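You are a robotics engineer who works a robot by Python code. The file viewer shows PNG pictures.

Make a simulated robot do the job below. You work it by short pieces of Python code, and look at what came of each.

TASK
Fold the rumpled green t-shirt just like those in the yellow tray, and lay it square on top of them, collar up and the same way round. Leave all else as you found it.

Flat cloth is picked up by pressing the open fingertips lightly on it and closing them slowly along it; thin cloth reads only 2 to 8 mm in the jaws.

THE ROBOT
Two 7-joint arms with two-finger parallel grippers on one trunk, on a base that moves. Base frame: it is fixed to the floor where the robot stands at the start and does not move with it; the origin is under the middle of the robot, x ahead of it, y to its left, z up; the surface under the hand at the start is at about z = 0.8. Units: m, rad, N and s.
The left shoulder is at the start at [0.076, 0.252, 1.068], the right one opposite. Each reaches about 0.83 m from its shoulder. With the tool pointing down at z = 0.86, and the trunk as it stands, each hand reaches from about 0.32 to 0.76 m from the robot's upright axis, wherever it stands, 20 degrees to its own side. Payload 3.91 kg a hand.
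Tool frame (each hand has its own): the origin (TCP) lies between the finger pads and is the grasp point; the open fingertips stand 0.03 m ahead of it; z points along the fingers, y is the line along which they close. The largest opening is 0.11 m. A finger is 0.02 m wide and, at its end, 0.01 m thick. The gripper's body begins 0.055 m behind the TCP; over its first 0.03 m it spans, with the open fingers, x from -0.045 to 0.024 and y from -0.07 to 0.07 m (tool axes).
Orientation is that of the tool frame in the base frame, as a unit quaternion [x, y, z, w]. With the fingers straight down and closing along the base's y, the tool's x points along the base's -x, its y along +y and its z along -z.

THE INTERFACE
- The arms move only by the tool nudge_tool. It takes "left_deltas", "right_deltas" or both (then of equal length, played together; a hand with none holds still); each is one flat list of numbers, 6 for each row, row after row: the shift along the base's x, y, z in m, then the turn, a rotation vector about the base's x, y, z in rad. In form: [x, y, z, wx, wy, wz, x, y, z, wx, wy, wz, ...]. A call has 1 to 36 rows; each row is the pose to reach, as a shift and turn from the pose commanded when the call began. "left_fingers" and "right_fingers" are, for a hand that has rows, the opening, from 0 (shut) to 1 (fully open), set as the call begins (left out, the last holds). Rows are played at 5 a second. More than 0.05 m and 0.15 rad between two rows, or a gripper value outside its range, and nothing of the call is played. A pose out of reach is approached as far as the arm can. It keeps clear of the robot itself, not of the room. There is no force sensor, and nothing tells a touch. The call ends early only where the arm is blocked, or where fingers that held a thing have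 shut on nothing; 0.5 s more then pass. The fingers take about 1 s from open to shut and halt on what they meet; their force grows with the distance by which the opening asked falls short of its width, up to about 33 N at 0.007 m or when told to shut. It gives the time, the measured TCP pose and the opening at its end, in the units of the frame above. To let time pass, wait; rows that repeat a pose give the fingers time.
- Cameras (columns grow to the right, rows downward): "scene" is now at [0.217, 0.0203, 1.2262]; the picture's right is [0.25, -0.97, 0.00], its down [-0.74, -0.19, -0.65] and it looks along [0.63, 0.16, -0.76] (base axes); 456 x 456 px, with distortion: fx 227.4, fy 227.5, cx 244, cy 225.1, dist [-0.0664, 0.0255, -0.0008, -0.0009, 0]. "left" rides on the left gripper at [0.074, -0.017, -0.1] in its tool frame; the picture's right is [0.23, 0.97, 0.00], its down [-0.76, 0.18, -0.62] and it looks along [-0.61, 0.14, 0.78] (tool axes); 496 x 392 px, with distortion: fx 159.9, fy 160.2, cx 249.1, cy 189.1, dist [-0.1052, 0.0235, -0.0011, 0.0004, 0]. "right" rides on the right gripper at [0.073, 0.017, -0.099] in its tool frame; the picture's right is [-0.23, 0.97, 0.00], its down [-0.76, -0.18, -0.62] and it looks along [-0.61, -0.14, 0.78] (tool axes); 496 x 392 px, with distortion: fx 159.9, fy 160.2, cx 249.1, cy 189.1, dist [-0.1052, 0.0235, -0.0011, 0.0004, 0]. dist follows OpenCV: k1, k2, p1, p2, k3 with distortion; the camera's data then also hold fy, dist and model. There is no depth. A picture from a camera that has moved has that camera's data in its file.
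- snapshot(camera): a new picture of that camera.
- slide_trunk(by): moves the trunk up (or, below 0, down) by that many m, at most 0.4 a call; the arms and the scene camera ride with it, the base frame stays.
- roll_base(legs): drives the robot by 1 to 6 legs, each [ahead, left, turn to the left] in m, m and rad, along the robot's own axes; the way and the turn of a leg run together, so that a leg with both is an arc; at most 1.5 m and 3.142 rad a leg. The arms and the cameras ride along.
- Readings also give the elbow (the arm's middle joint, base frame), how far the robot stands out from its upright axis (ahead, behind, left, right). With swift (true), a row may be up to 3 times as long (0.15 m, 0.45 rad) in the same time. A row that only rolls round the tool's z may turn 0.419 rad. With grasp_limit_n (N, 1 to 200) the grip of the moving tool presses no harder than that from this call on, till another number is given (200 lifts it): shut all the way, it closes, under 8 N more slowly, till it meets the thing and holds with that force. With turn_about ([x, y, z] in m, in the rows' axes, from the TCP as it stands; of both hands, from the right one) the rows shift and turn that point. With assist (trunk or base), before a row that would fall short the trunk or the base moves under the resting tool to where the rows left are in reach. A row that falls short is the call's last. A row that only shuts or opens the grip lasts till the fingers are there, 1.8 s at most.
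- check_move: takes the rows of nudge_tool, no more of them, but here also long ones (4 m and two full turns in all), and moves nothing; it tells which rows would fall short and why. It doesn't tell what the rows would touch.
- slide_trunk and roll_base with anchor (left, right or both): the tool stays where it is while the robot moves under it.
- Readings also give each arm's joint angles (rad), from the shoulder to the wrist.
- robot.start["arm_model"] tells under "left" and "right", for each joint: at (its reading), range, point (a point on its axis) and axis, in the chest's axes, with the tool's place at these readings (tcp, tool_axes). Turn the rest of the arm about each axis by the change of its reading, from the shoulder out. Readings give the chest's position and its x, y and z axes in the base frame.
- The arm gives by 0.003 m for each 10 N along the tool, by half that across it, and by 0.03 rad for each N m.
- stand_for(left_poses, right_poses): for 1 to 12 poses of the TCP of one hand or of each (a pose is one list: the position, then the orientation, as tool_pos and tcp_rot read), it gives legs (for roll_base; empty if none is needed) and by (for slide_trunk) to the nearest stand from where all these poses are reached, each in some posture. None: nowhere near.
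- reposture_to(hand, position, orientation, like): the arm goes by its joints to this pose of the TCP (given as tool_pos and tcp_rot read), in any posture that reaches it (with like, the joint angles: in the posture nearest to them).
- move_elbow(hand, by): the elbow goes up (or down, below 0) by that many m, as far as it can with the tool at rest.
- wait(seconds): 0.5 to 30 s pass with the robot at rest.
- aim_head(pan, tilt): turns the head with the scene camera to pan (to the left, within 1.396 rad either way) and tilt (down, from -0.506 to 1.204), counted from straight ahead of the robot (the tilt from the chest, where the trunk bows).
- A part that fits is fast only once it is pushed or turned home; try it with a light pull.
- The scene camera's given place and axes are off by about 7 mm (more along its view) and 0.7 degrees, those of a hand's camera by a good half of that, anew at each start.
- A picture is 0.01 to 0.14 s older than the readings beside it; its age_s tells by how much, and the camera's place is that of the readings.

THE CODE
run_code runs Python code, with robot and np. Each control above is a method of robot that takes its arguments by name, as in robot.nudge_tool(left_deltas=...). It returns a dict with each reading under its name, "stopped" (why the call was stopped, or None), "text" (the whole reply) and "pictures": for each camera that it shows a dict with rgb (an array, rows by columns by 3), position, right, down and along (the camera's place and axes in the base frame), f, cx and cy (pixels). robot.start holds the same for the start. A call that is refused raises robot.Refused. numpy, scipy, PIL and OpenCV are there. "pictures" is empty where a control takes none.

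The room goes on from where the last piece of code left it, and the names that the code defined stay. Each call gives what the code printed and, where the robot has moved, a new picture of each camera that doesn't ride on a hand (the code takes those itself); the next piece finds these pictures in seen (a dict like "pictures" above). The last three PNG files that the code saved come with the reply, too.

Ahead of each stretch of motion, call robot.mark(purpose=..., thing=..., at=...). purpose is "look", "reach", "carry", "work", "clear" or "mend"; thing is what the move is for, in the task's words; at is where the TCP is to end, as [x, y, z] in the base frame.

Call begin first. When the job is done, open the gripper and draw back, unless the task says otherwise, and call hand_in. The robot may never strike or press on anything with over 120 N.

Request:
begin()

```text
The code runs in /workdir/runs/start0.
time: 0.0
left_tool_pos: [0.4406, 0.2385, 1.0356]
left_tcp_rot: [-0.002, 1.0, 0.0, -0.003]
left_width: 0.11
left_joint angles: [2.613, 0.908, -1.667, 1.993, 1.967, -1.71, 1.103]
left_elbow: [0.2791, 0.4959, 1.1721]
right_tool_pos: [0.4042, -0.1488, 1.0002]
right_tcp_rot: [-0.002, 1.0, 0.003, 0.003]
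right_width: 0.11
right_joint angles: [2.367, 0.71, -1.435, 2.128, -1.267, 1.712, -1.693]
right_elbow: [0.3392, -0.4469, 1.136]
trunk travel left (down, up): [-0.331, 0.183]
robot x, y, heading: [0.0027, -0.0014, -0.001]
stands out: [0.49, 0.31, 0.56, 0.52]
chest position: [0.0592, 0.0002, 1.0785]
chest axes: [[0.849, 0.0, -0.5283], [0.0, 1.0, 0.0], [0.5283, 0.0, 0.849]]
head pan, tilt: [0.25, 0.869]
at 0 s; pictures: scene
```

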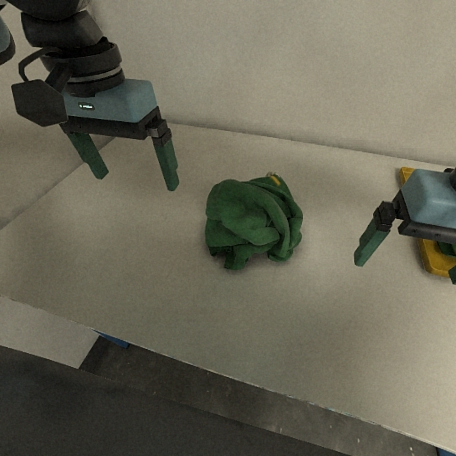

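```python
import numpy as np, cv2
from PIL import Image
print(robot.start.keys())
print(robot.start['text'])
print(robot.start['arm_model'])
def save(p,name,scale=2):
    im=Image.fromarray(p['rgb'] if isinstance(p,dict) else p)
    im=im.resize((int(im.width*scale),int(im.height*scale)),Image.LANCZOS)
    im.save(name)
S={}
for c in ['scene','left','right']:
    r=robot.snapshot(camera=c)
    p=r['pictures'][c]
    S[c]=p
    print({k:v for k,v in p.items() if k!='rgb'})
    save(p,c+'.png')
```

```text
dict_keys(['stopped', 'text', 'time', 'left_tool_pos', 'left_tcp_rot', 'left_width', 'left_joint angles', 'left_elbow', 'right_tool_pos', 'right_tcp_rot', 'right_width', 'right_joint angles', 'right_elbow', 'trunk travel left (down, up)', 'robot x, y, heading', 'stands out', 'chest position', 'chest axes', 'head pan, tilt', 'pictures', 'arm_model'])
time: 0.0
left_tool_pos: [0.4406, 0.2385, 1.0356]
left_tcp_rot: [-0.002, 1.0, 0.0, -0.003]
left_width: 0.11
left_joint angles: [2.613, 0.908, -1.667, 1.993, 1.967, -1.71, 1.103]
left_elbow: [0.2791, 0.4959, 1.1721]
right_tool_pos: [0.4042, -0.1488, 1.0002]
right_tcp_rot: [-0.002, 1.0, 0.003, 0.003]
right_width: 0.11
right_joint angles: [2.367, 0.71, -1.435, 2.128, -1.267, 1.712, -1.693]
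right_elbow: [0.3392, -0.4469, 1.136]
trunk travel left (down, up): [-0.331, 0.183]
robot x, y, heading: [0.0027, -0.0014, -0.001]
stands out: [0.49, 0.31, 0.56, 0.52]
chest position: [0.0592, 0.0002, 1.0785]
chest axes: [[0.849, 0.0, -0.5283], [0.0, 1.0, 0.0], [0.5283, 0.0, 0.849]]
head pan, tilt: [0.25, 0.869]
{'left': {'at': [2.61276, 0.90757, -1.66731, 1.99386, 1.96646, -1.71112, 1.1027], 'range': [[-1.15192, 2.96706], [-0.40143, 2.56563], [-2.56563, 2.56563], [0.03491, 2.51327], [-2.86234, 2.86234], [-2.00713, 2.00713], [-3.00197, 3.00197]], 'point': [[0.02, 0.182, 0.0], [0.02, 0.252, 0.0], [0.051, 0.3307, 0.0531], [0.1378, 0.4958, 0.1958], [0.1826, 0.4231, 0.2529], [0.2471, 0.2388, 0.3271], [0.276, 0.2388, 0.2802]], 'axis': [[0.0, -1.0, 0.0], [-0.8634, 0.0, 0.5046], [-0.3107, -0.788, -0.5316], [0.821, 0.0594, -0.5678], [-0.3092, 0.8823, -0.3549], [-0.7593, -0.4537, -0.4665], [-0.5238, 0.0005, 0.8519]], 'slides': [False, False, False, False, False, False, False], 'tcp': [0.3467, 0.2387, 0.1652], 'tool_axes': [[-0.8519, -0.0028, -0.5238], [-0.0021, 1.0, -0.002], [0.5238, -0.0005, -0.8519]]}, 'right': {'at': [2.36597, 0.71122, -1.43518, 2.12843, -1.26641, 1.71182, -1.69349], 'range': [[-1.15192, 2.96706], [-0.40143, 2.56563], [-2.56563, 2.56563], [0.03491, 2.51327], [-2.86234, 2.86234], [-2.00713, 2.00713], [-3.00197, 3.00197]], 'point': [[0.02, -0.182, 0.0], [0.02, -0.252, 0.0], [0.073, -0.3172, 0.054], [0.2072, -0.4467, 0.1967], [0.2285, -0.3548, 0.2376], [0.233, -0.1496, 0.2764], [0.2624, -0.1493, 0.2299]], 'axis': [[0.0, -1.0, 0.0], [0.714, 0.0, -0.7001], [0.5304, -0.6527, 0.5409], [-0.7692, -0.1024, 0.6308], [0.0217, 0.9823, 0.1858], [-0.8398, 0.1187, -0.5297], [0.534, 0.0051, -0.8455]], 'slides': [False, False, False, False, False, False, False], 'tcp': [0.3345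, -0.1487, 0.1158], 'tool_axes': [[-0.8454, -0.0037, -0.534], [-0.0058, 1.0, 0.0023], [0.534, 0.0051, -0.8455]]}}
{'position': array([0.217 , 0.0203, 1.2262]), 'right': array([ 0.2468, -0.9691,  0.    ]), 'down': array([-0.7404, -0.1886, -0.6452]), 'along': array([ 0.6252,  0.1592, -0.764 ]), 'f': 227.4, 'cx': 244.0, 'cy': 225.1, 'fy': 227.5, 'dist': array([-0.0664,  0.0255, -0.0008, -0.0009,  0.    ]), 'model': 'radial', 'age_s': 0.023}
{'position': array([0.368 , 0.2219, 1.1369]), 'right': array([-2.289e-01,  9.735e-01, -7.000e-04]), 'down': array([0.7648, 0.1802, 0.6185]), 'along': array([ 0.6022,  0.1411, -0.7858]), 'f': 159.9, 'cx': 249.1, 'cy': 189.1, 'fy': 160.2, 'dist': array([-0.1052,  0.0235, -0.0011,  0.0004,  0.    ]), 'model': 'radial', 'age_s': 0.029}
{'position': array([ 0.3297, -0.1332,  1.0995]), 'right': array([0.2244, 0.9745, 0.005 ]), 'down': array([ 0.7581, -0.1778,  0.6275]), 'along': array([ 0.6124, -0.137 , -0.7786]), 'f': 159.9, 'cx': 249.1, 'cy': 189.1, 'fy': 160.2, 'dist': array([-0.1052,  0.0235, -0.0011,  0.0004,  0.    ]), 'model': 'radial', 'age_s': 0.017}
at 0 s; pictures: scene.png, left.png, right.png
```

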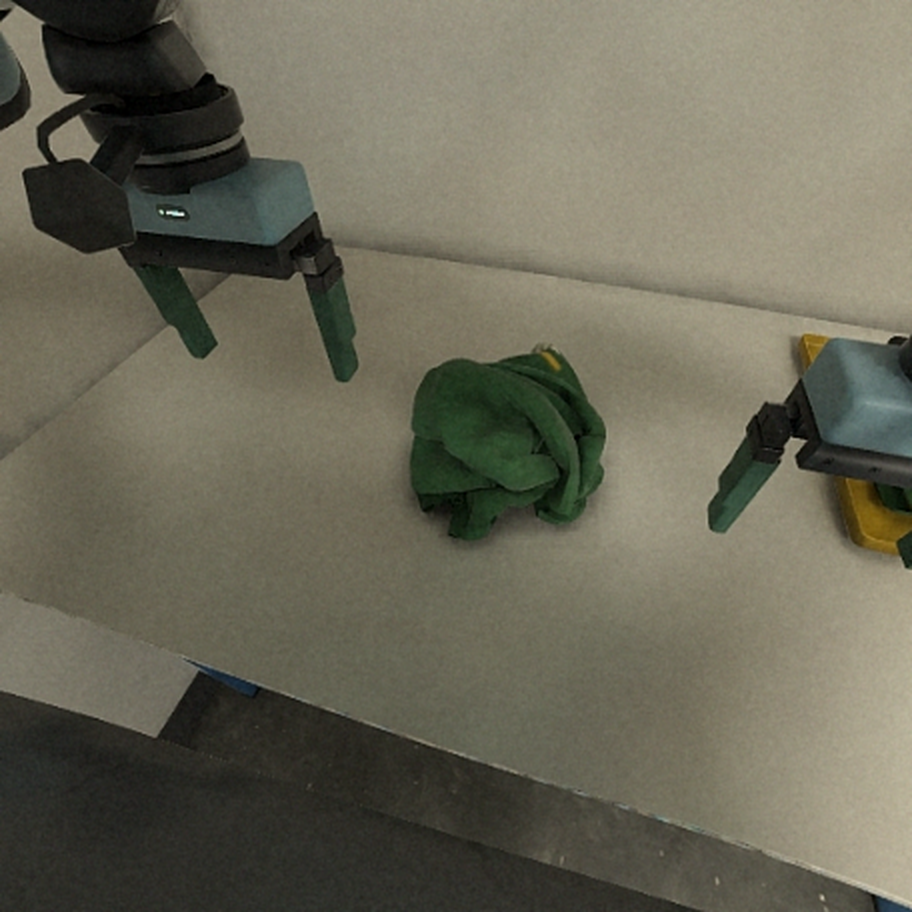

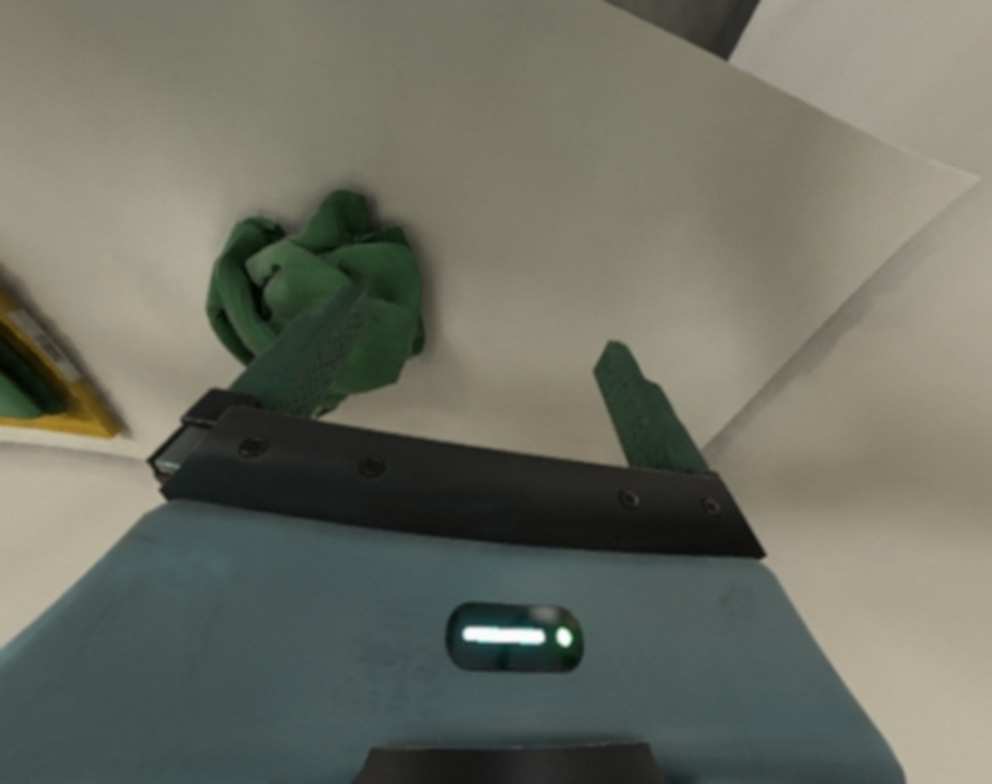

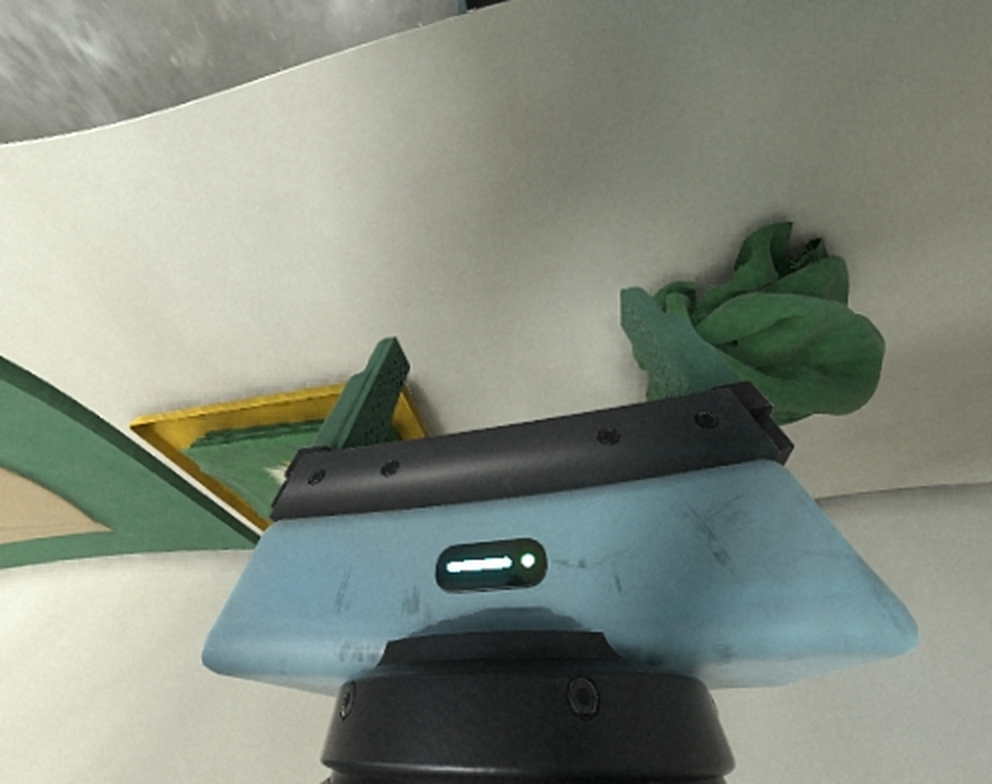

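```python
from scipy.spatial.transform import Rotation as Rot, Slerp
def Kd(p):
    return np.array([[p['f'],0,p['cx']],[0,p.get('fy',p['f']),p['cy']],[0,0,1.]]), np.array(p.get('dist',np.zeros(5)),float)
def Rm(p): return np.array([p['right'],p['down'],p['along']],float)
def proj(p,P):
    P=np.atleast_2d(np.array(P,float)); Q=(P-np.array(p['position']))@Rm(p).T
    K,d=Kd(p); z=np.where(Q[:,2]>1e-3,Q[:,2],np.nan); x=Q[:,0]/z; y=Q[:,1]/z
    r2=x*x+y*y; f=1+d[0]*r2+d[1]*r2**2+d[4]*r2**3
    xd=x*f+2*d[2]*x*y+d[3]*(r2+2*x*x); yd=y*f+d[2]*(r2+2*y*y)+2*d[3]*x*y
    return np.stack([K[0,0]*xd+K[0,2],K[1,1]*yd+K[1,2]],1)
def ray(p,u,v):
    K,d=Kd(p)
    n=cv2.undistortPointsIter(np.array([[[u,v]]],float),K,d,None,None,(cv2.TERM_CRITERIA_COUNT|cv2.TERM_CRITERIA_EPS,100,1e-9))[0,0]
    D=np.array([n[0],n[1],1])@Rm(p); return np.array(p['position'],float),D/np.linalg.norm(D)
def bp(p,u,v,z=0.8):
    o,D=ray(p,u,v); return o+D*(z-o[2])/D[2]
def tri(*obs):
    A=np.zeros((3,3));b=np.zeros(3);rs=[]
    for p,u,v in obs:
        o,D=ray(p,u,v);M=np.eye(3)-np.outer(D,D);A+=M;b+=M@o;rs.append((o,M))
    X=np.linalg.solve(A,b); return X,[float(np.linalg.norm(M@(X-o))) for o,M in rs]
def ortho(p,z=0.8,xr=(0.2,0.95),yr=(-0.7,0.6),s=800,grid=0.1,name=None):
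    H=int((xr[1]-xr[0])*s);W=int((yr[1]-yr[0])*s)
    xs=xr[1]-np.arange(H)/s; ys=yr[1]-np.arange(W)/s
    X,Y=np.meshgrid(xs,ys,indexing='ij')
    uv=proj(p,np.stack([X.ravel(),Y.ravel(),np.full(X.size,z)],1)); uv=np.nan_to_num(uv,nan=-100).astype(np.float32)
    im=cv2.remap(np.ascontiguousarray(p['rgb']),uv[:,0].reshape(H,W),uv[:,1].reshape(H,W),cv2.INTER_CUBIC)
    if grid:
        ov=im.copy()
        for x in np.arange(np.ceil(xr[0]/grid-1e-6)*grid,xr[1],grid):
            r=int(round((xr[1]-x)*s));cv2.line(ov,(0,r),(W,r),(255,255,255),1);cv2.putText(im,'%.2f'%x,(2,r-2),0,0.4,(255,0,0),1);cv2.putText(ov,'%.2f'%x,(2,r-2),0,0.4,(255,0,0),1)
        for y in np.arange(np.ceil(yr[0]/grid-1e-6)*grid,yr[1],grid):
            c=int(round((yr[1]-y)*s));cv2.line(ov,(c,0),(c,H),(255,255,255),1);cv2.putText(im,'%.2f'%y,(c+2,12),0,0.4,(255,0,0),1);cv2.putText(ov,'%.2f'%y,(c+2,12),0,0.4,(255,0,0),1)
        im=cv2.addWeighted(im,0.75,ov,0.25,0)
    if name: Image.fromarray(im).save(name)
    return im
def crop(p,u0,v0,u1,v1,name,scale=5,gamma=0.7,tick=10):
    a=p['rgb'][v0:v1,u0:u1]
    a=(255*(a/255.)**gamma).astype(np.uint8)
    im=cv2.resize(a,None,fx=scale,fy=scale,interpolation=cv2.INTER_CUBIC)
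    for u in range(-(-u0//tick)*tick,u1,tick):
        c=int((u-u0+.5)*scale);cv2.line(im,(c,0),(c,6),(255,0,0),1)
        if u%(2*tick)==0: cv2.putText(im,str(u),(c-10,18),0,0.4,(255,0,0),1)
    for v in range(-(-v0//tick)*tick,v1,tick):
        c=int((v-v0+.5)*scale);cv2.line(im,(0,c),(6,c),(255,0,0),1)
        if v%(2*tick)==0: cv2.putText(im,str(v),(8,c+4),0,0.4,(255,0,0),1)
    Image.fromarray(im).save(name)
for c in S: ortho(S[c],name='o_'+c+'.png',yr=(-0.9,0.7),s=650)
```

```text
at 0 s; pictures: o_scene.png, o_left.png, o_right.png
```

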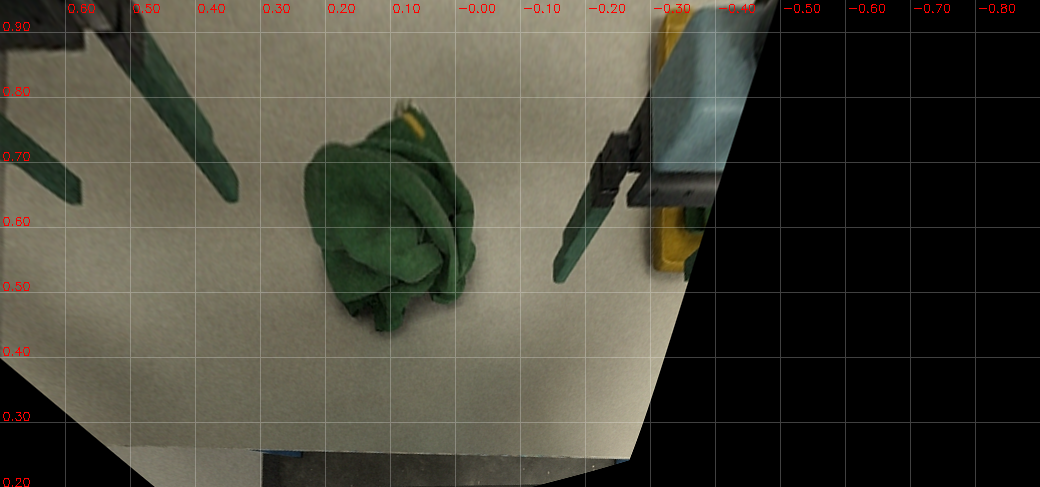

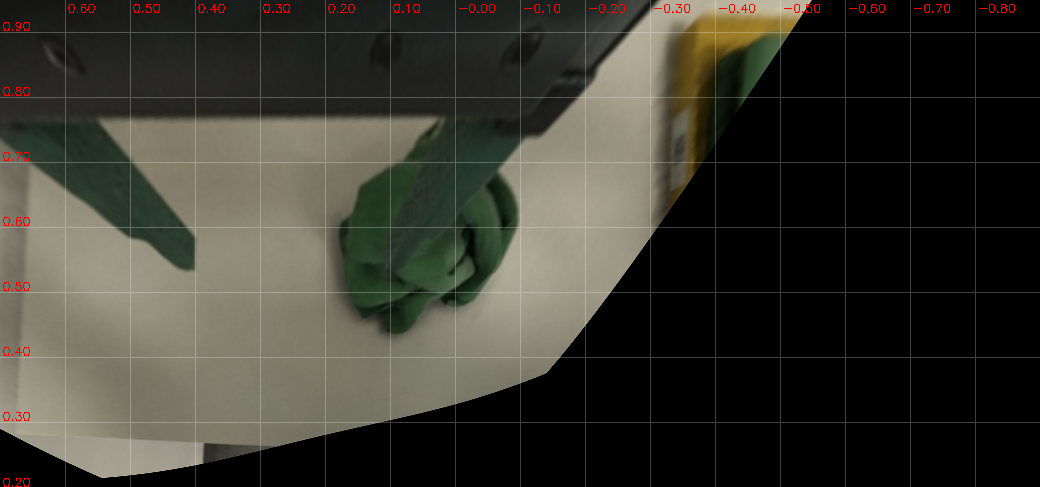

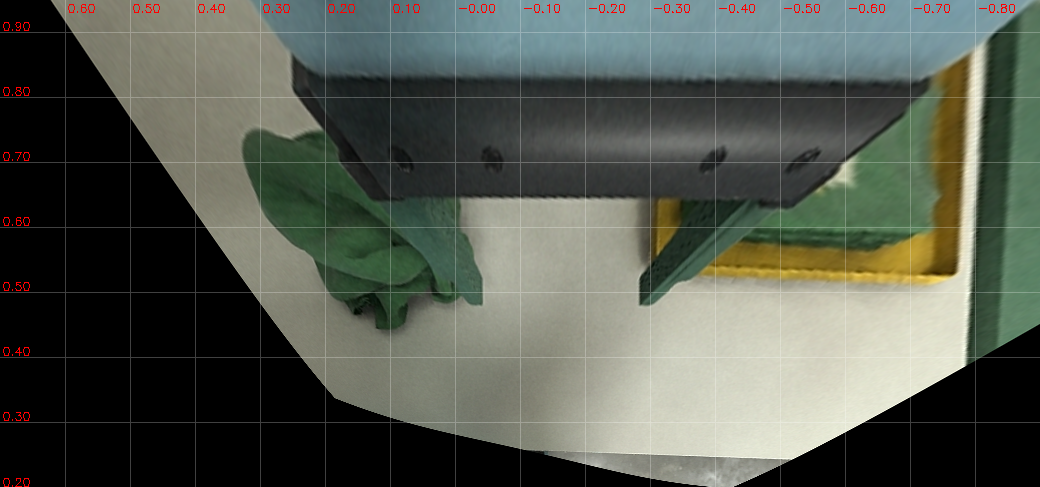

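```python
ST=dict(robot.start)
def upd(r):
    global ST
    for k,v in r.items():
        if k!='pictures': ST[k]=v
    return r
def pos(h): return np.array(ST[h+'_tool_pos'],float)
def rot(h): return Rot.from_quat(ST[h+'_tcp_rot'])
def snap(c,name=None,scale=2):
    p=robot.snapshot(camera=c)['pictures'][c]
    if name: save(p,name,scale)
    return p
def show(r):
    print('t',r.get('time'),'stopped',r.get('stopped'))
    for h in ['left','right']:
        R=Rot.from_quat(r[h+'_tcp_rot']).as_matrix()
        print(h,np.round(r[h+'_tool_pos'],4),'w',r[h+'_width'],'z',np.round(R[:,2],2),'y',np.round(R[:,1],2),'q',np.round(r[h+'_joint angles'],2),'elb',np.round(r[h+'_elbow'],2))
    print('chest',r['chest position'],'base',r['robot x, y, heading'])
def ease(n):
    t=np.arange(1,n+1)/n; return t*t*(3-2*t)*0.6+0.4*t
d=np.array([0.10,-0.36,0.07])
rows=[]
for s in ease(11): rows+=list(d*s)+[0,0,0]
print(robot.check_move(right_deltas=rows)['text'])
robot.mark(purpose='look',thing='folded t-shirts in the yellow tray',at=list(pos('right')+d))
r=upd(robot.aim_head(pan=-0.65,tilt=0.68))
r=upd(robot.nudge_tool(right_deltas=rows)); show(r)
print(r['pictures'].keys())
T1=snap('scene','scene.png'); T1r=snap('right','right.png')
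```

```text
every row is in reach
t 4.3 stopped None
left [0.4406 0.2385 1.0358] w 0.11 z [-0.01 -0.   -1.  ] y [-0.  1.  0.] q [ 2.62  0.91 -1.67  1.99  1.97 -1.71  1.1 ] elb [0.28 0.5  1.17]
right [ 0.5033 -0.5086  1.0698] w 0.11 z [ 0.01  0.01 -1.  ] y [-0.    1.    0.01] q [ 2.46  1.16 -1.44  1.37 -1.52  2.02 -2.91] elb [ 0.23 -0.55  1.12]
chest [0.059, -0.0, 1.078] base [0.0027, -0.0014, -0.001]
dict_keys([])
at 4 s; pictures: scene, scene.png, right.png
```

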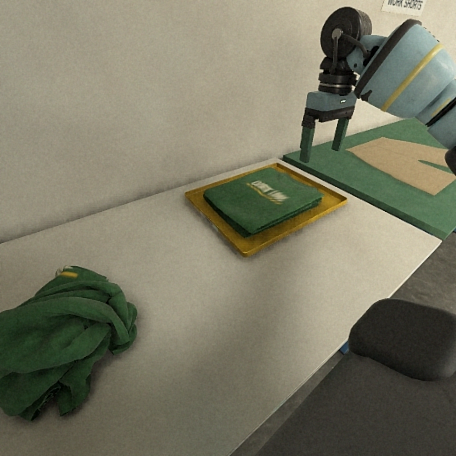

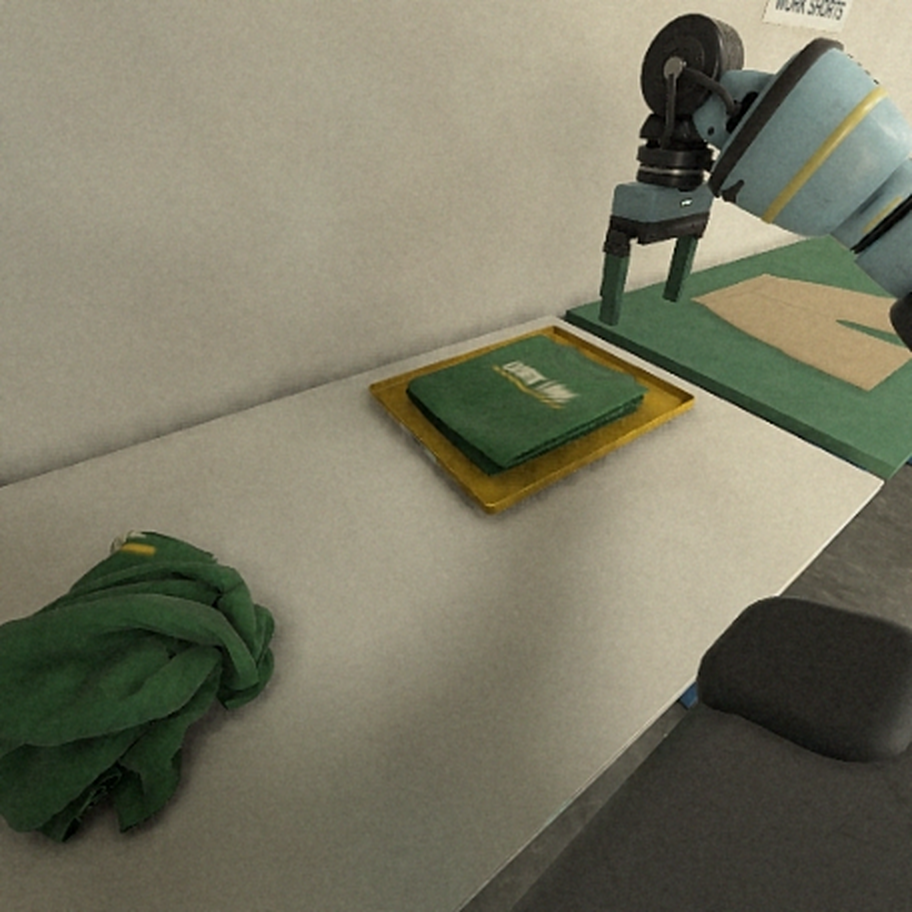

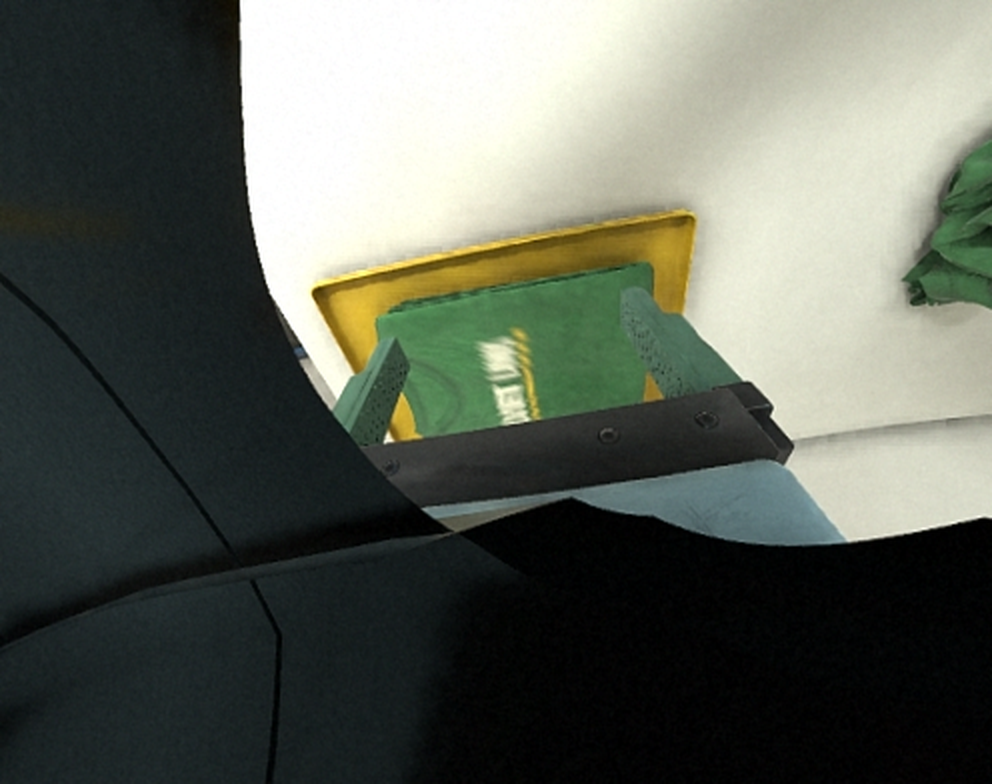

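```python
crop(T1,175,145,355,265,'a.png',scale=6)
crop(T1r,145,95,360,230,'b.png',scale=5,gamma=0.9)
a=ortho(T1,z=0.83,xr=(0.45,1.0),yr=(-0.85,-0.25),s=1000,grid=0.05)
b=ortho(T1r,z=0.83,xr=(0.45,1.0),yr=(-0.85,-0.25),s=1000,grid=0.05)
Image.fromarray(np.hstack([a,b])).save('c.png')
```

```text
at 4 s; pictures: a.png, b.png, c.png
```

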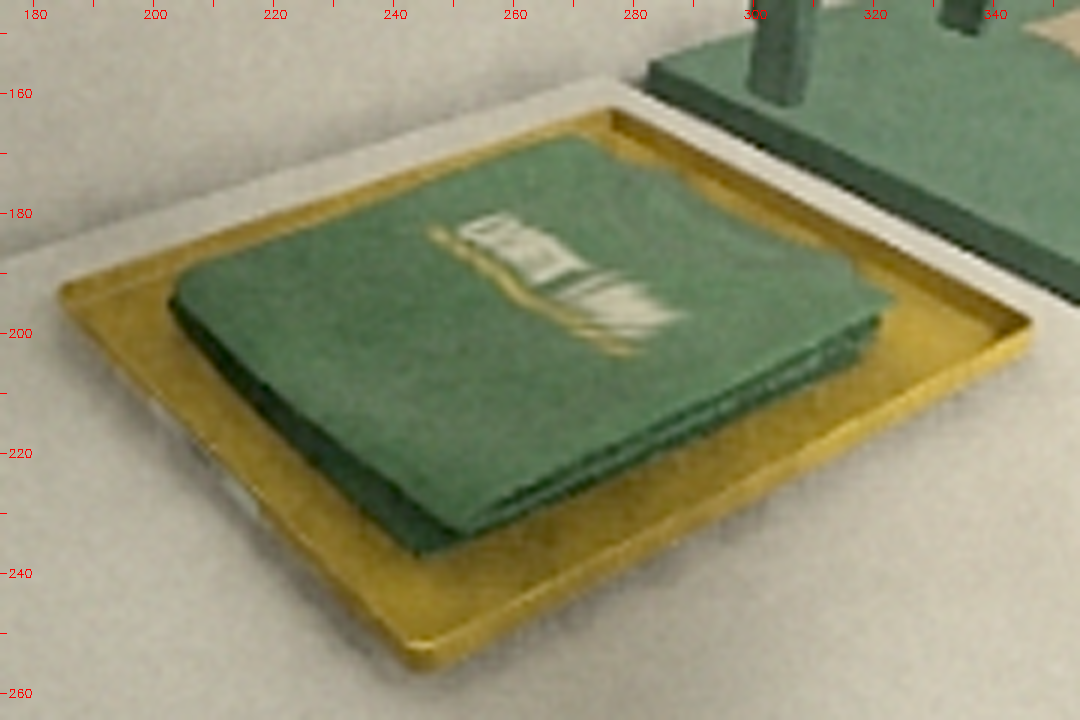

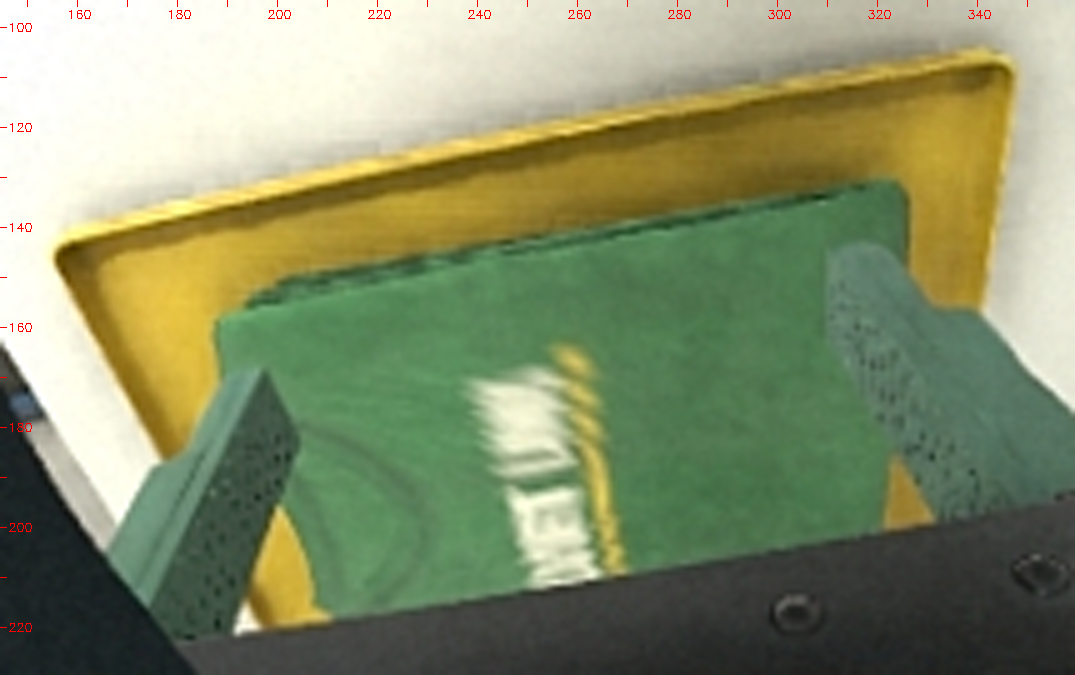

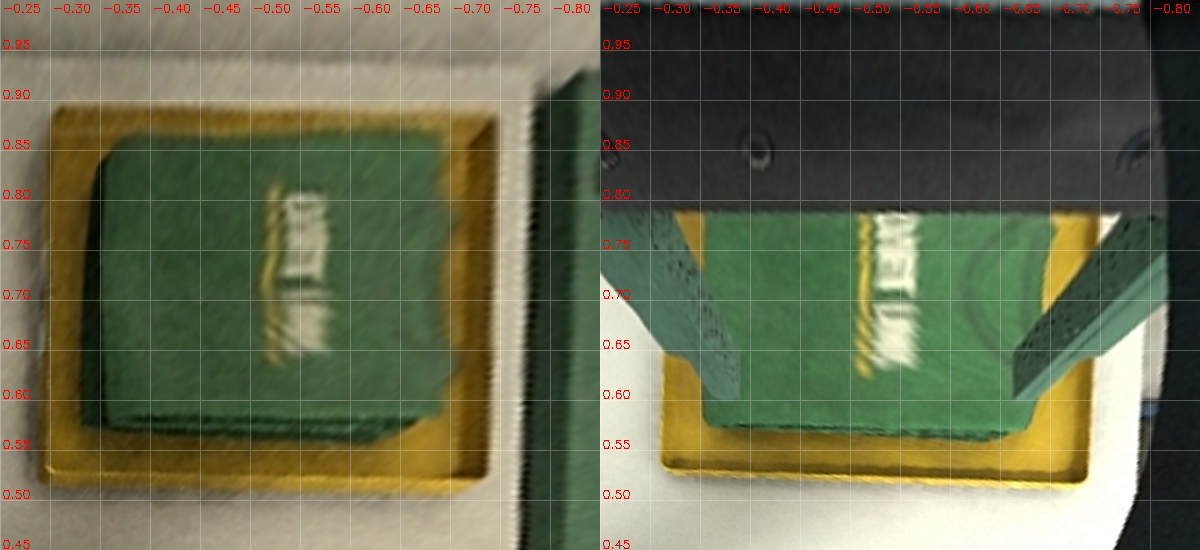

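```python
print(tri((T1,252,233),(T1r,325,133)))
print(tri((T1,280,203.5),(T1r,258,164)))
print('tray',tri((T1,245,252),(T1r,346,106)))
print('tray',tri((T1,346,198),(T1r,156,145)))
print('shoulder',tri((T1,323,194),(T1r,188,159)))
crop(S['scene'],195,160,315,280,'a.png',scale=8)
crop(S['right'],300,100,450,220,'b.png',scale=7)
crop(T1,0,255,150,430,'c.png',scale=6)
```

```text
(array([ 0.5765537 , -0.35803667,  0.83327805]), [0.0019573244514735264, 0.001957324451473354])
(array([ 0.62127435, -0.51267787,  0.84113257]), [0.0031184135539190526, 0.0031184135539190014])
tray (array([ 0.53649743, -0.30740629,  0.8189413 ]), [0.0022661605062691947, 0.002266160506269381])
tray (array([ 0.52060514, -0.729509  ,  0.8330192 ]), [0.0019127485389028953, 0.0019127485389028446])
shoulder (array([ 0.56855488, -0.66396596,  0.84758606]), [0.00444087743151586, 0.004440877431515765])
at 4 s; pictures: a.png, b.png, c.png
```

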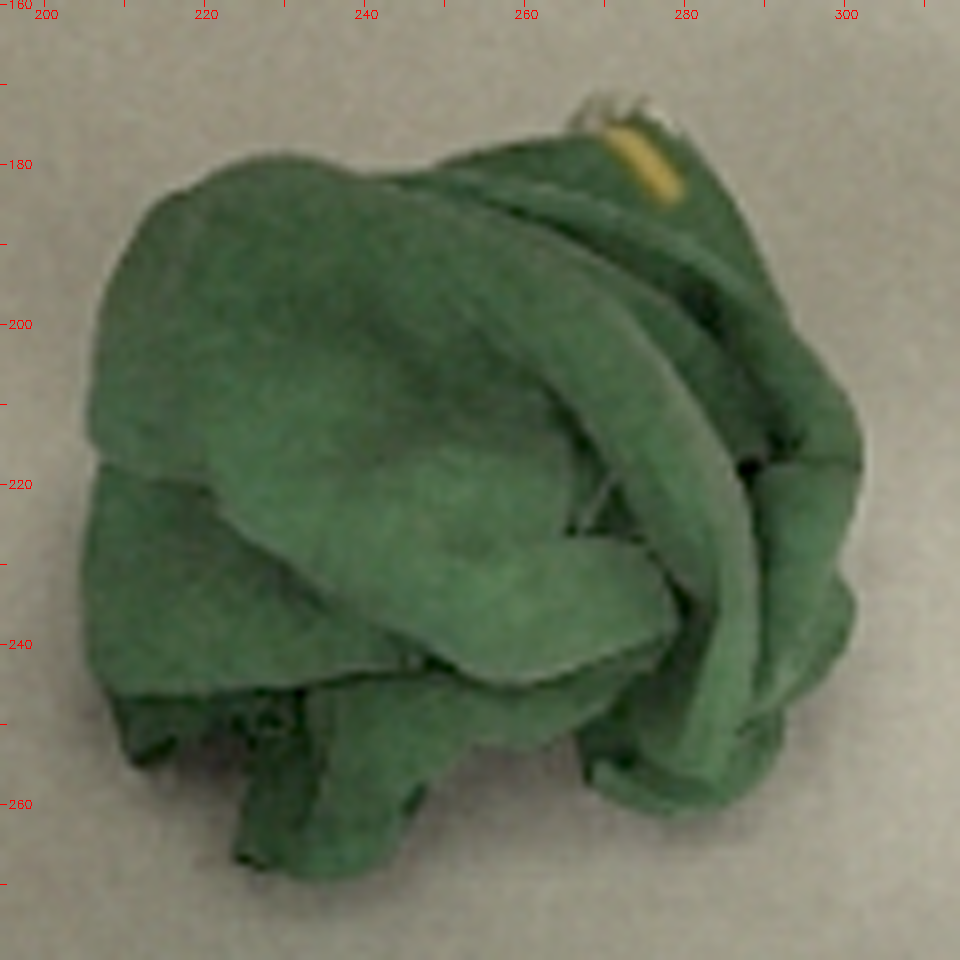

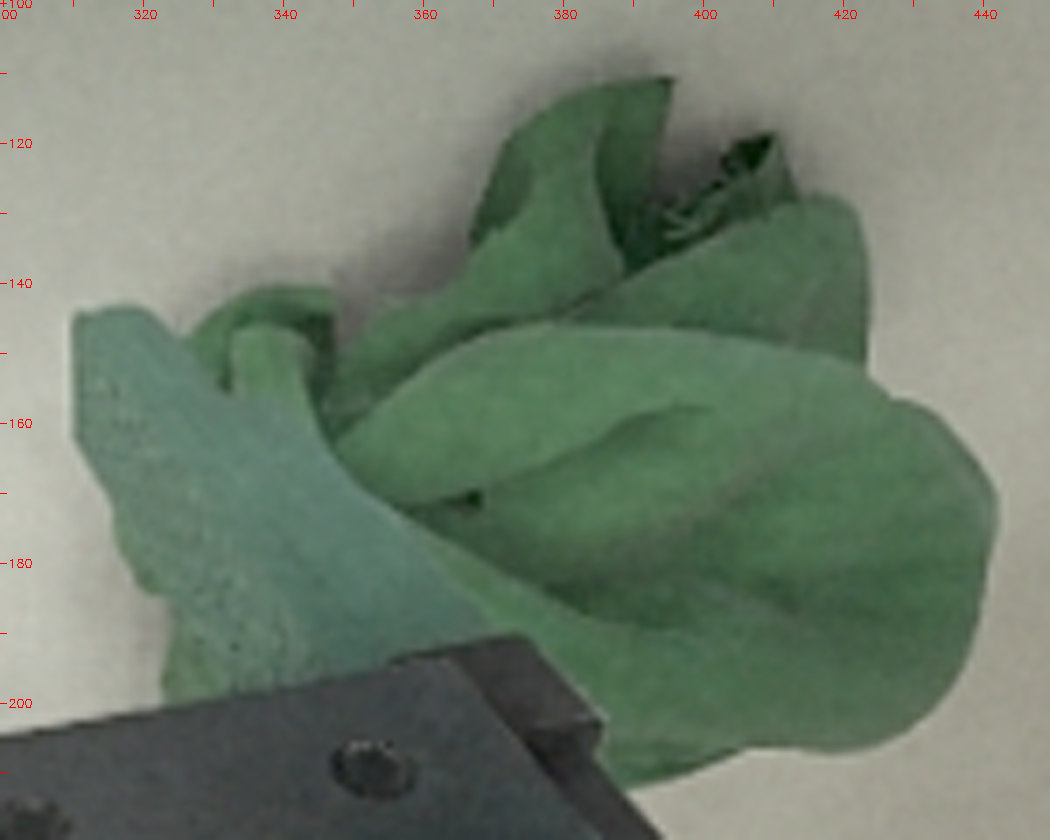

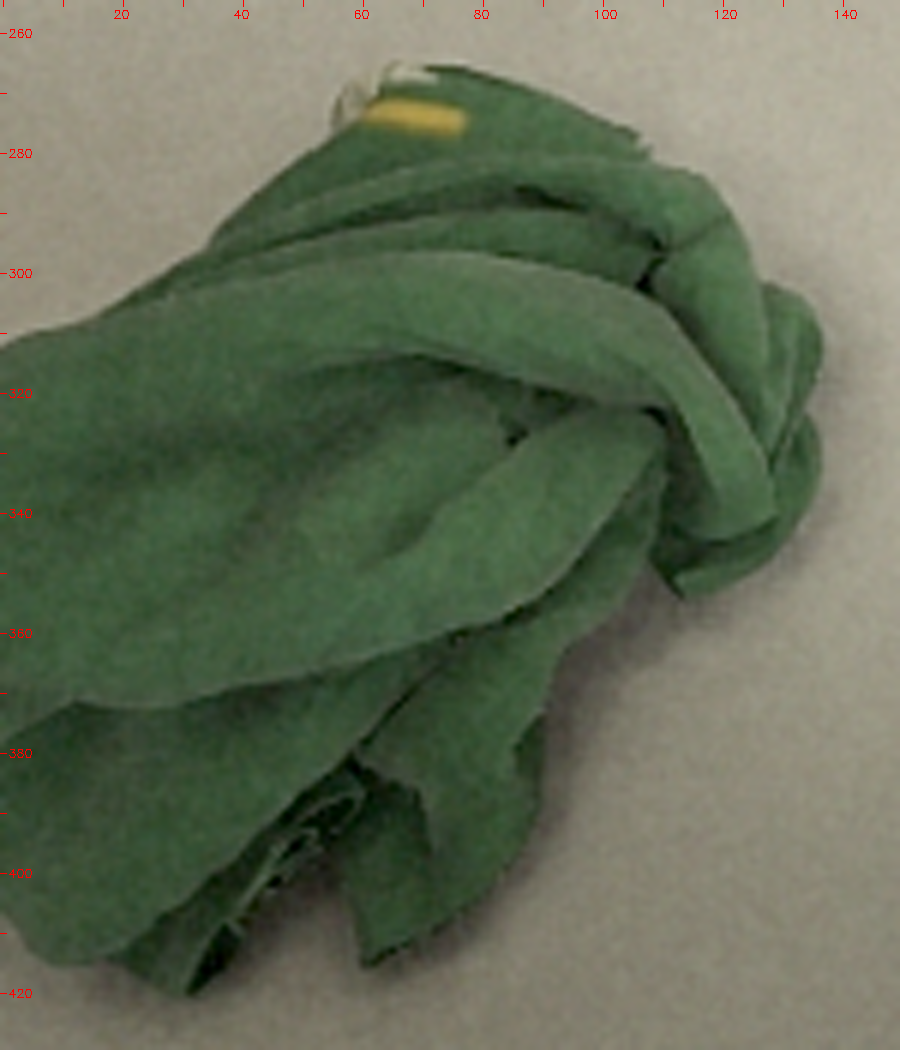

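```python
DOWN=Rot.from_quat([0,1,0,0])
def ori(yaw=0,pitch=0,roll=0):
    # start: fingers down, closing along y. roll about tool z first, pitch>0 tips fingers toward +x, then yaw about z
    return Rot.from_euler('z',yaw,degrees=True)*Rot.from_euler('y',-pitch,degrees=True)*Rot.from_euler('z',roll,degrees=True)*DOWN
def P7(p,R): return list(map(float,p))+list(map(float,R.as_quat()))
for name,l,rr in [('far',[P7([0.85,0.35,0.83],ori())],[P7([0.85,-0.3,0.83],ori())]),
                  ('far tilt',[P7([0.9,0.35,0.83],ori(0,25))],[P7([0.9,-0.3,0.83],ori(0,25))]),
                  ('near',[P7([0.3,0.35,0.83],ori())],[P7([0.3,-0.3,0.83],ori())]),
                  ('high',[P7([0.55,0.25,1.55],ori(0,80))],[P7([0.55,-0.25,1.55],ori(0,80))]),
                  ('higher',[P7([0.55,0.2,1.75],ori(0,90))],[P7([0.55,-0.25,1.0],ori(0,40))]),
                  ('highest',[P7([0.5,0.2,1.85],ori(0,110))],[P7([0.55,-0.25,1.0],ori(0,40))]),
                  ]:
    print(name,robot.stand_for(left_poses=l,right_poses=rr)['text'])
print('corner',tri((S['scene'],224,267),(S['right'],395.5,111)))
print('corner2',tri((S['scene'],212,255.5),(S['right'],410,119)))
print('corner3',tri((S['scene'],268,257),(S['right'],347,141)))
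print('notch',tri((S['scene'],266,226),(S['right'],367.5,170.5)))
crop(S['left'],95,85,225,215,'a.png',scale=7)
```

```text
far legs: [[0.225, 0.0, 0.0]]
by: 0.1
far tilt legs: [[0.225, 0.0, 0.0]]
by: 0.1
near legs: []
by: 0.1
high legs: []
by: 0.1
higher legs: [[0.15, 0.0, 0.0], [0.0, 0.0, -0.262]]
by: 0.1
highest legs: None
by: None
corner (array([0.44545928, 0.12269389, 0.79735055]), [0.0016824790073940597, 0.001682479007394256])
corner2 (array([0.46651625, 0.15720863, 0.79773381]), [0.0017947438725887754, 0.0017947438725891974])
corner3 (array([0.49032722, 0.03530738, 0.79869516]), [0.0003270243011143533, 0.00032702430111460073])
notch (array([0.5276779 , 0.05137229, 0.85742185]), [0.0001367753077051211, 0.00013677530770524126])
at 4 s; pictures: scene, a.png
```

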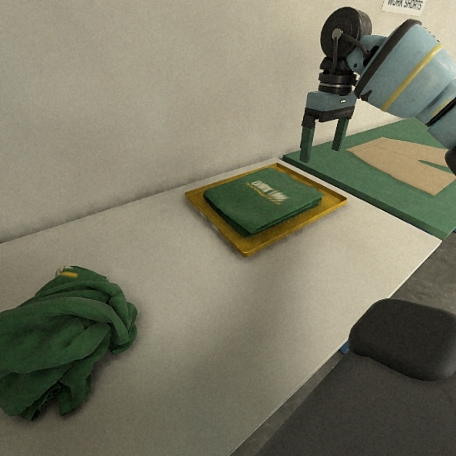

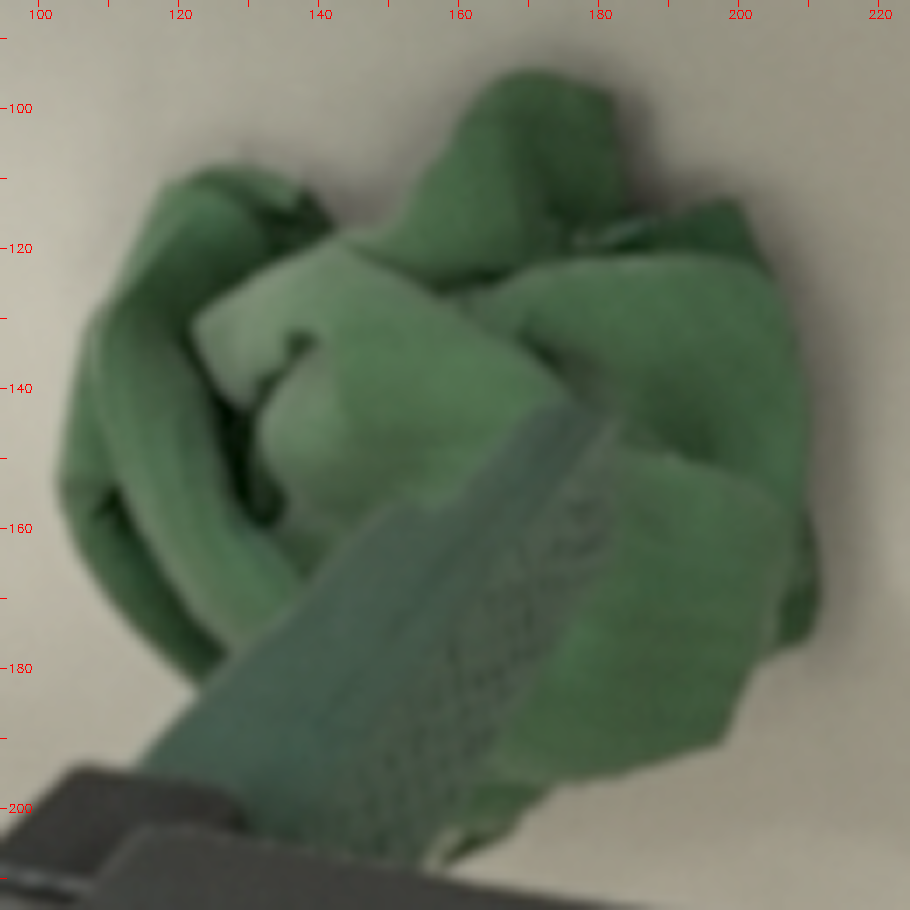

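```python
from scipy.interpolate import CubicSpline, PchipInterpolator
from scipy.optimize import least_squares
AM=robot.start['arm_model']
def chest():
    return np.array(ST['chest position'],float), np.array(ST['chest axes'],float).T
def fk(h,q,ch=None,full=False):
    m=AM[h]; R=np.eye(3); t=np.zeros(3); pts=[]
    for i in range(7):
        a=np.array(m['axis'][i]);a/=np.linalg.norm(a);p=np.array(m['point'][i])
        pts.append(R@p+t)
        Ri=Rot.from_rotvec(a*(q[i]-m['at'][i])).as_matrix()
        t=t+R@(p-Ri@p); R=R@Ri
    P=R@np.array(m['tcp'])+t; A=R@np.array(m['tool_axes']).T
    cp,cR=ch or chest()
    if full: return cp+cR@P,cR@A,np.array([cp+cR@x for x in pts])
    return cp+cR@P,cR@A
for h in ['left','right']: print(fk(h,ST[h+'_joint angles'])[0],pos(h))
def ik(h,p,R,q0=None,ch=None,w=0.01):
    q0=np.array(ST[h+'_joint angles'] if q0 is None else q0,float); rg=np.array(AM[h]['range'])
    lo,hi=rg[:,0]+0.02,rg[:,1]-0.02; q0=np.clip(q0,lo+1e-3,hi-1e-3); Rt=R.as_matrix()
    def f(q):
        P,A=fk(h,q,ch); return np.r_[(P-p),0.3*Rot.from_matrix(A@Rt.T).as_rotvec(),w*(q-q0)]
    s=least_squares(f,q0,bounds=(lo,hi)); e=f(s.x)
    return s.x,np.linalg.norm(e[:3]),np.linalg.norm(e[3:6])/0.3
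CMD={h:(pos(h),rot(h)) for h in ['left','right']}
def sync(hs=('left','right')):
    for h in hs: CMD[h]=(pos(h),rot(h))
def path(h,wps,ts,n,smooth=True,easef=True):
    # wps: [(p,R or None)], ts: fraction of the whole at which each is passed
    p0,R0=CMD[h]; Ps=[p0];Rs=[R0]
    for p,R in wps: Ps.append(np.array(p,float) if p is not None else Ps[-1]);Rs.append(R if R is not None else Rs[-1])
    Ps=np.array(Ps);T=np.r_[0,ts]
    s=ease(n) if easef else np.arange(1,n+1)/n
    s=np.clip(s,0,1)*T[-1]
    if smooth and len(T)>2: Pp=PchipInterpolator(T,Ps)(s)
    else: Pp=np.stack([np.interp(s,T,Ps[:,i]) for i in range(3)],1)
    Rr=Slerp(T,Rot.concatenate(Rs))(np.clip(s,0,T[-1]))
    return Pp,Rr
def torows(h,Pp,Rr):
    p0,R0=CMD[h]
    return np.hstack([Pp-p0,(Rr*R0.inv()).as_rotvec()])
def steps(h,Pp,Rr):
    p0,R0=CMD[h];A=np.vstack([p0,Pp]);B=Rot.concatenate([R0,Rr])
    return np.linalg.norm(np.diff(A,axis=0),axis=1).max(),(B[1:]*B[:-1].inv()).magnitude().max()
def plan(L=None,R=None,ts=None,v=0.04,wv=0.12,n=None,smooth=True,easef=True):
    W={h:w for h,w in (('left',L),('right',R)) if w}
    m=len(next(iter(W.values())))
    if ts is None:
        seg=np.zeros(m)
        for h,w in W.items():
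            p,r=CMD[h]
            for i,(a,b) in enumerate(w):
                a=p if a is None else np.array(a,float); b=r if b is None else b
                seg[i]=max(seg[i],np.linalg.norm(a-p)/v,(b*r.inv()).magnitude()/wv,1e-3);p,r=a,b
        ts=np.cumsum(seg)/seg.sum()
    for k in ([n] if n else range(1,200)):
        out={h:path(h,w,ts,k,smooth,easef) for h,w in W.items()}
        st=np.array([steps(h,*out[h]) for h in out]).max(0)
        if st[0]<=v*1.2 and st[1]<=wv*1.2: break
    return out
def check(out):
    kw={h+'_deltas':[float(x) for x in torows(h,*out[h])[::max(1,-(-len(out[h][0])//36))].ravel()] for h in out}
    t=robot.check_move(**kw)['text']; print('check:',len(next(iter(out.values()))[0]),'rows;',t); return t
def play(out,lf=None,rf=None,quiet=False,**extra):
    N=len(next(iter(out.values()))[0]); i=0
    nch=-(-N//36); size=-(-N//nch)
    while i<N:
        j=min(N,i+size); kw=dict(extra)
        for h in out:
            kw[h+'_deltas']=[float(x) for x in torows(h,out[h][0][i:j],out[h][1][i:j]).ravel()]
        if lf is not None and i==0: kw['left_fingers']=float(lf)
        if rf is not None and i==0: kw['right_fingers']=float(rf)
        r=upd(robot.nudge_tool(**kw))
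        bad=r['stopped'] is not None
        for h in out:
            CMD[h]=(out[h][0][j-1],out[h][1][j-1])
            if np.linalg.norm(pos(h)-CMD[h][0])>0.012: bad=True
        if bad:
            print('!! short:',r['text']); sync(list(out)); return r
        i=j
    if not quiet: show(r)
    return r
def mark(purpose,thing,at): robot.mark(purpose=purpose,thing=thing,at=[float(x) for x in at])
SH='green t-shirt'
out=plan(L=[([0.455,0.10,0.94],ori())]); check(out)
mark('reach',SH,[0.46,0.10,0.83])
upd(robot.aim_head(pan=0.1,tilt=0.87))
r=play(out,lf=0.75)
A=snap('left');B=snap('scene')
crop(A,130,60,370,260,'a.png',scale=4)
```

```text
[0.44074499 0.23897771 1.03584342] [0.4406 0.2385 1.0358]
[ 0.50297779 -0.50922046  1.07015048] [ 0.5033 -0.5086  1.0698]
check: 5 rows; every row is in reach
t 7.2 stopped None
left [0.4545 0.1004 0.9399] w 0.083 z [-0. -0. -1.] y [ 0.  1. -0.] q [ 2.42  0.53 -1.73  1.94  1.81 -1.48  1.37] elb [0.37 0.4  1.15]
right [ 0.504  -0.5091  1.0702] w 0.11 z [ 0.01  0.   -1.  ] y [-0.  1.  0.] q [ 2.46  1.16 -1.44  1.37 -1.52  2.02 -2.91] elb [ 0.23 -0.54  1.12]
chest [0.0588, 0.0001, 1.0784] base [0.0027, -0.0014, -0.001]
at 7 s; pictures: scene, a.png
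```

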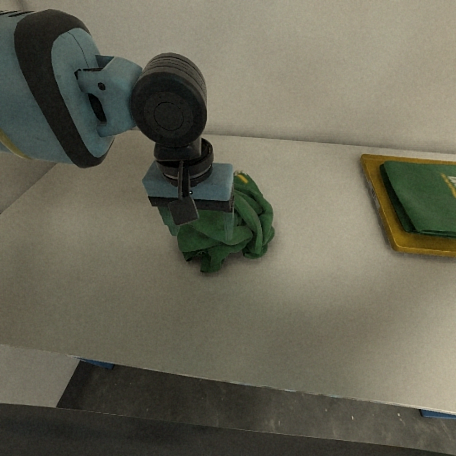

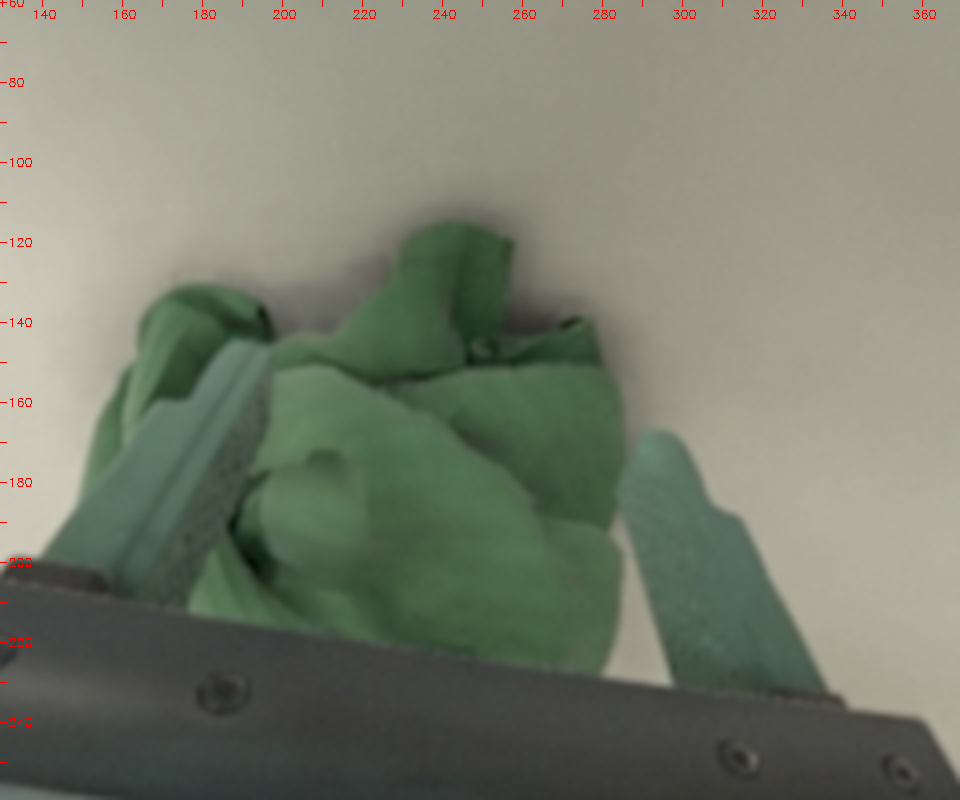

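```python
print(tri((A,257.5,120),(S['scene'],224,267),(S['right'],395.5,111)))
for u,v in [(257.5,120),(242,115),(229,126),(226,137),(248,143),(275,139)]: print((u,v),bp(A,u,v,0.803).round(3),bp(A,u,v,0.82).round(3))
mark('reach',SH,[0.46,0.10,0.831])
out=plan(L=[([0.457,0.098,0.831],ori())],v=0.03)
r=play(out,lf=0.68)
A2=snap('left'); crop(A2,130,60,370,260,'a.png',scale=4)
```

```text
(array([0.43921655, 0.11346672, 0.80974685]), [0.005085471914802108, 0.006153600410878641, 0.003100170795723101])
(257.5, 120) [0.44  0.109 0.803] [0.436 0.107 0.82 ]
(242, 115) [0.438 0.086 0.803] [0.434 0.086 0.82 ]
(229, 126) [0.458 0.071 0.803] [0.452 0.072 0.82 ]
(226, 137) [0.475 0.069 0.803] [0.468 0.07  0.82 ]
(248, 143) [0.477 0.103 0.803] [0.47  0.102 0.82 ]
(275, 139) [0.461 0.142 0.803] [0.456 0.138 0.82 ]
t 8.5 stopped None
left [0.4565 0.0981 0.8312] w 0.075 z [-0. -0. -1.] y [ 0.  1. -0.] q [ 2.27  0.5  -1.88  1.93  1.6  -1.3   1.41] elb [0.38 0.39 1.1 ]
right [ 0.5039 -0.5092  1.0704] w 0.11 z [ 0.01  0.   -1.  ] y [-0.  1.  0.] q [ 2.48  1.16 -1.46  1.37 -1.51  2.01 -2.91] elb [ 0.23 -0.55  1.13]
chest [0.0587, 0.0, 1.0791] base [0.0027, -0.0014, -0.001]
at 9 s; pictures: scene, a.png
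```

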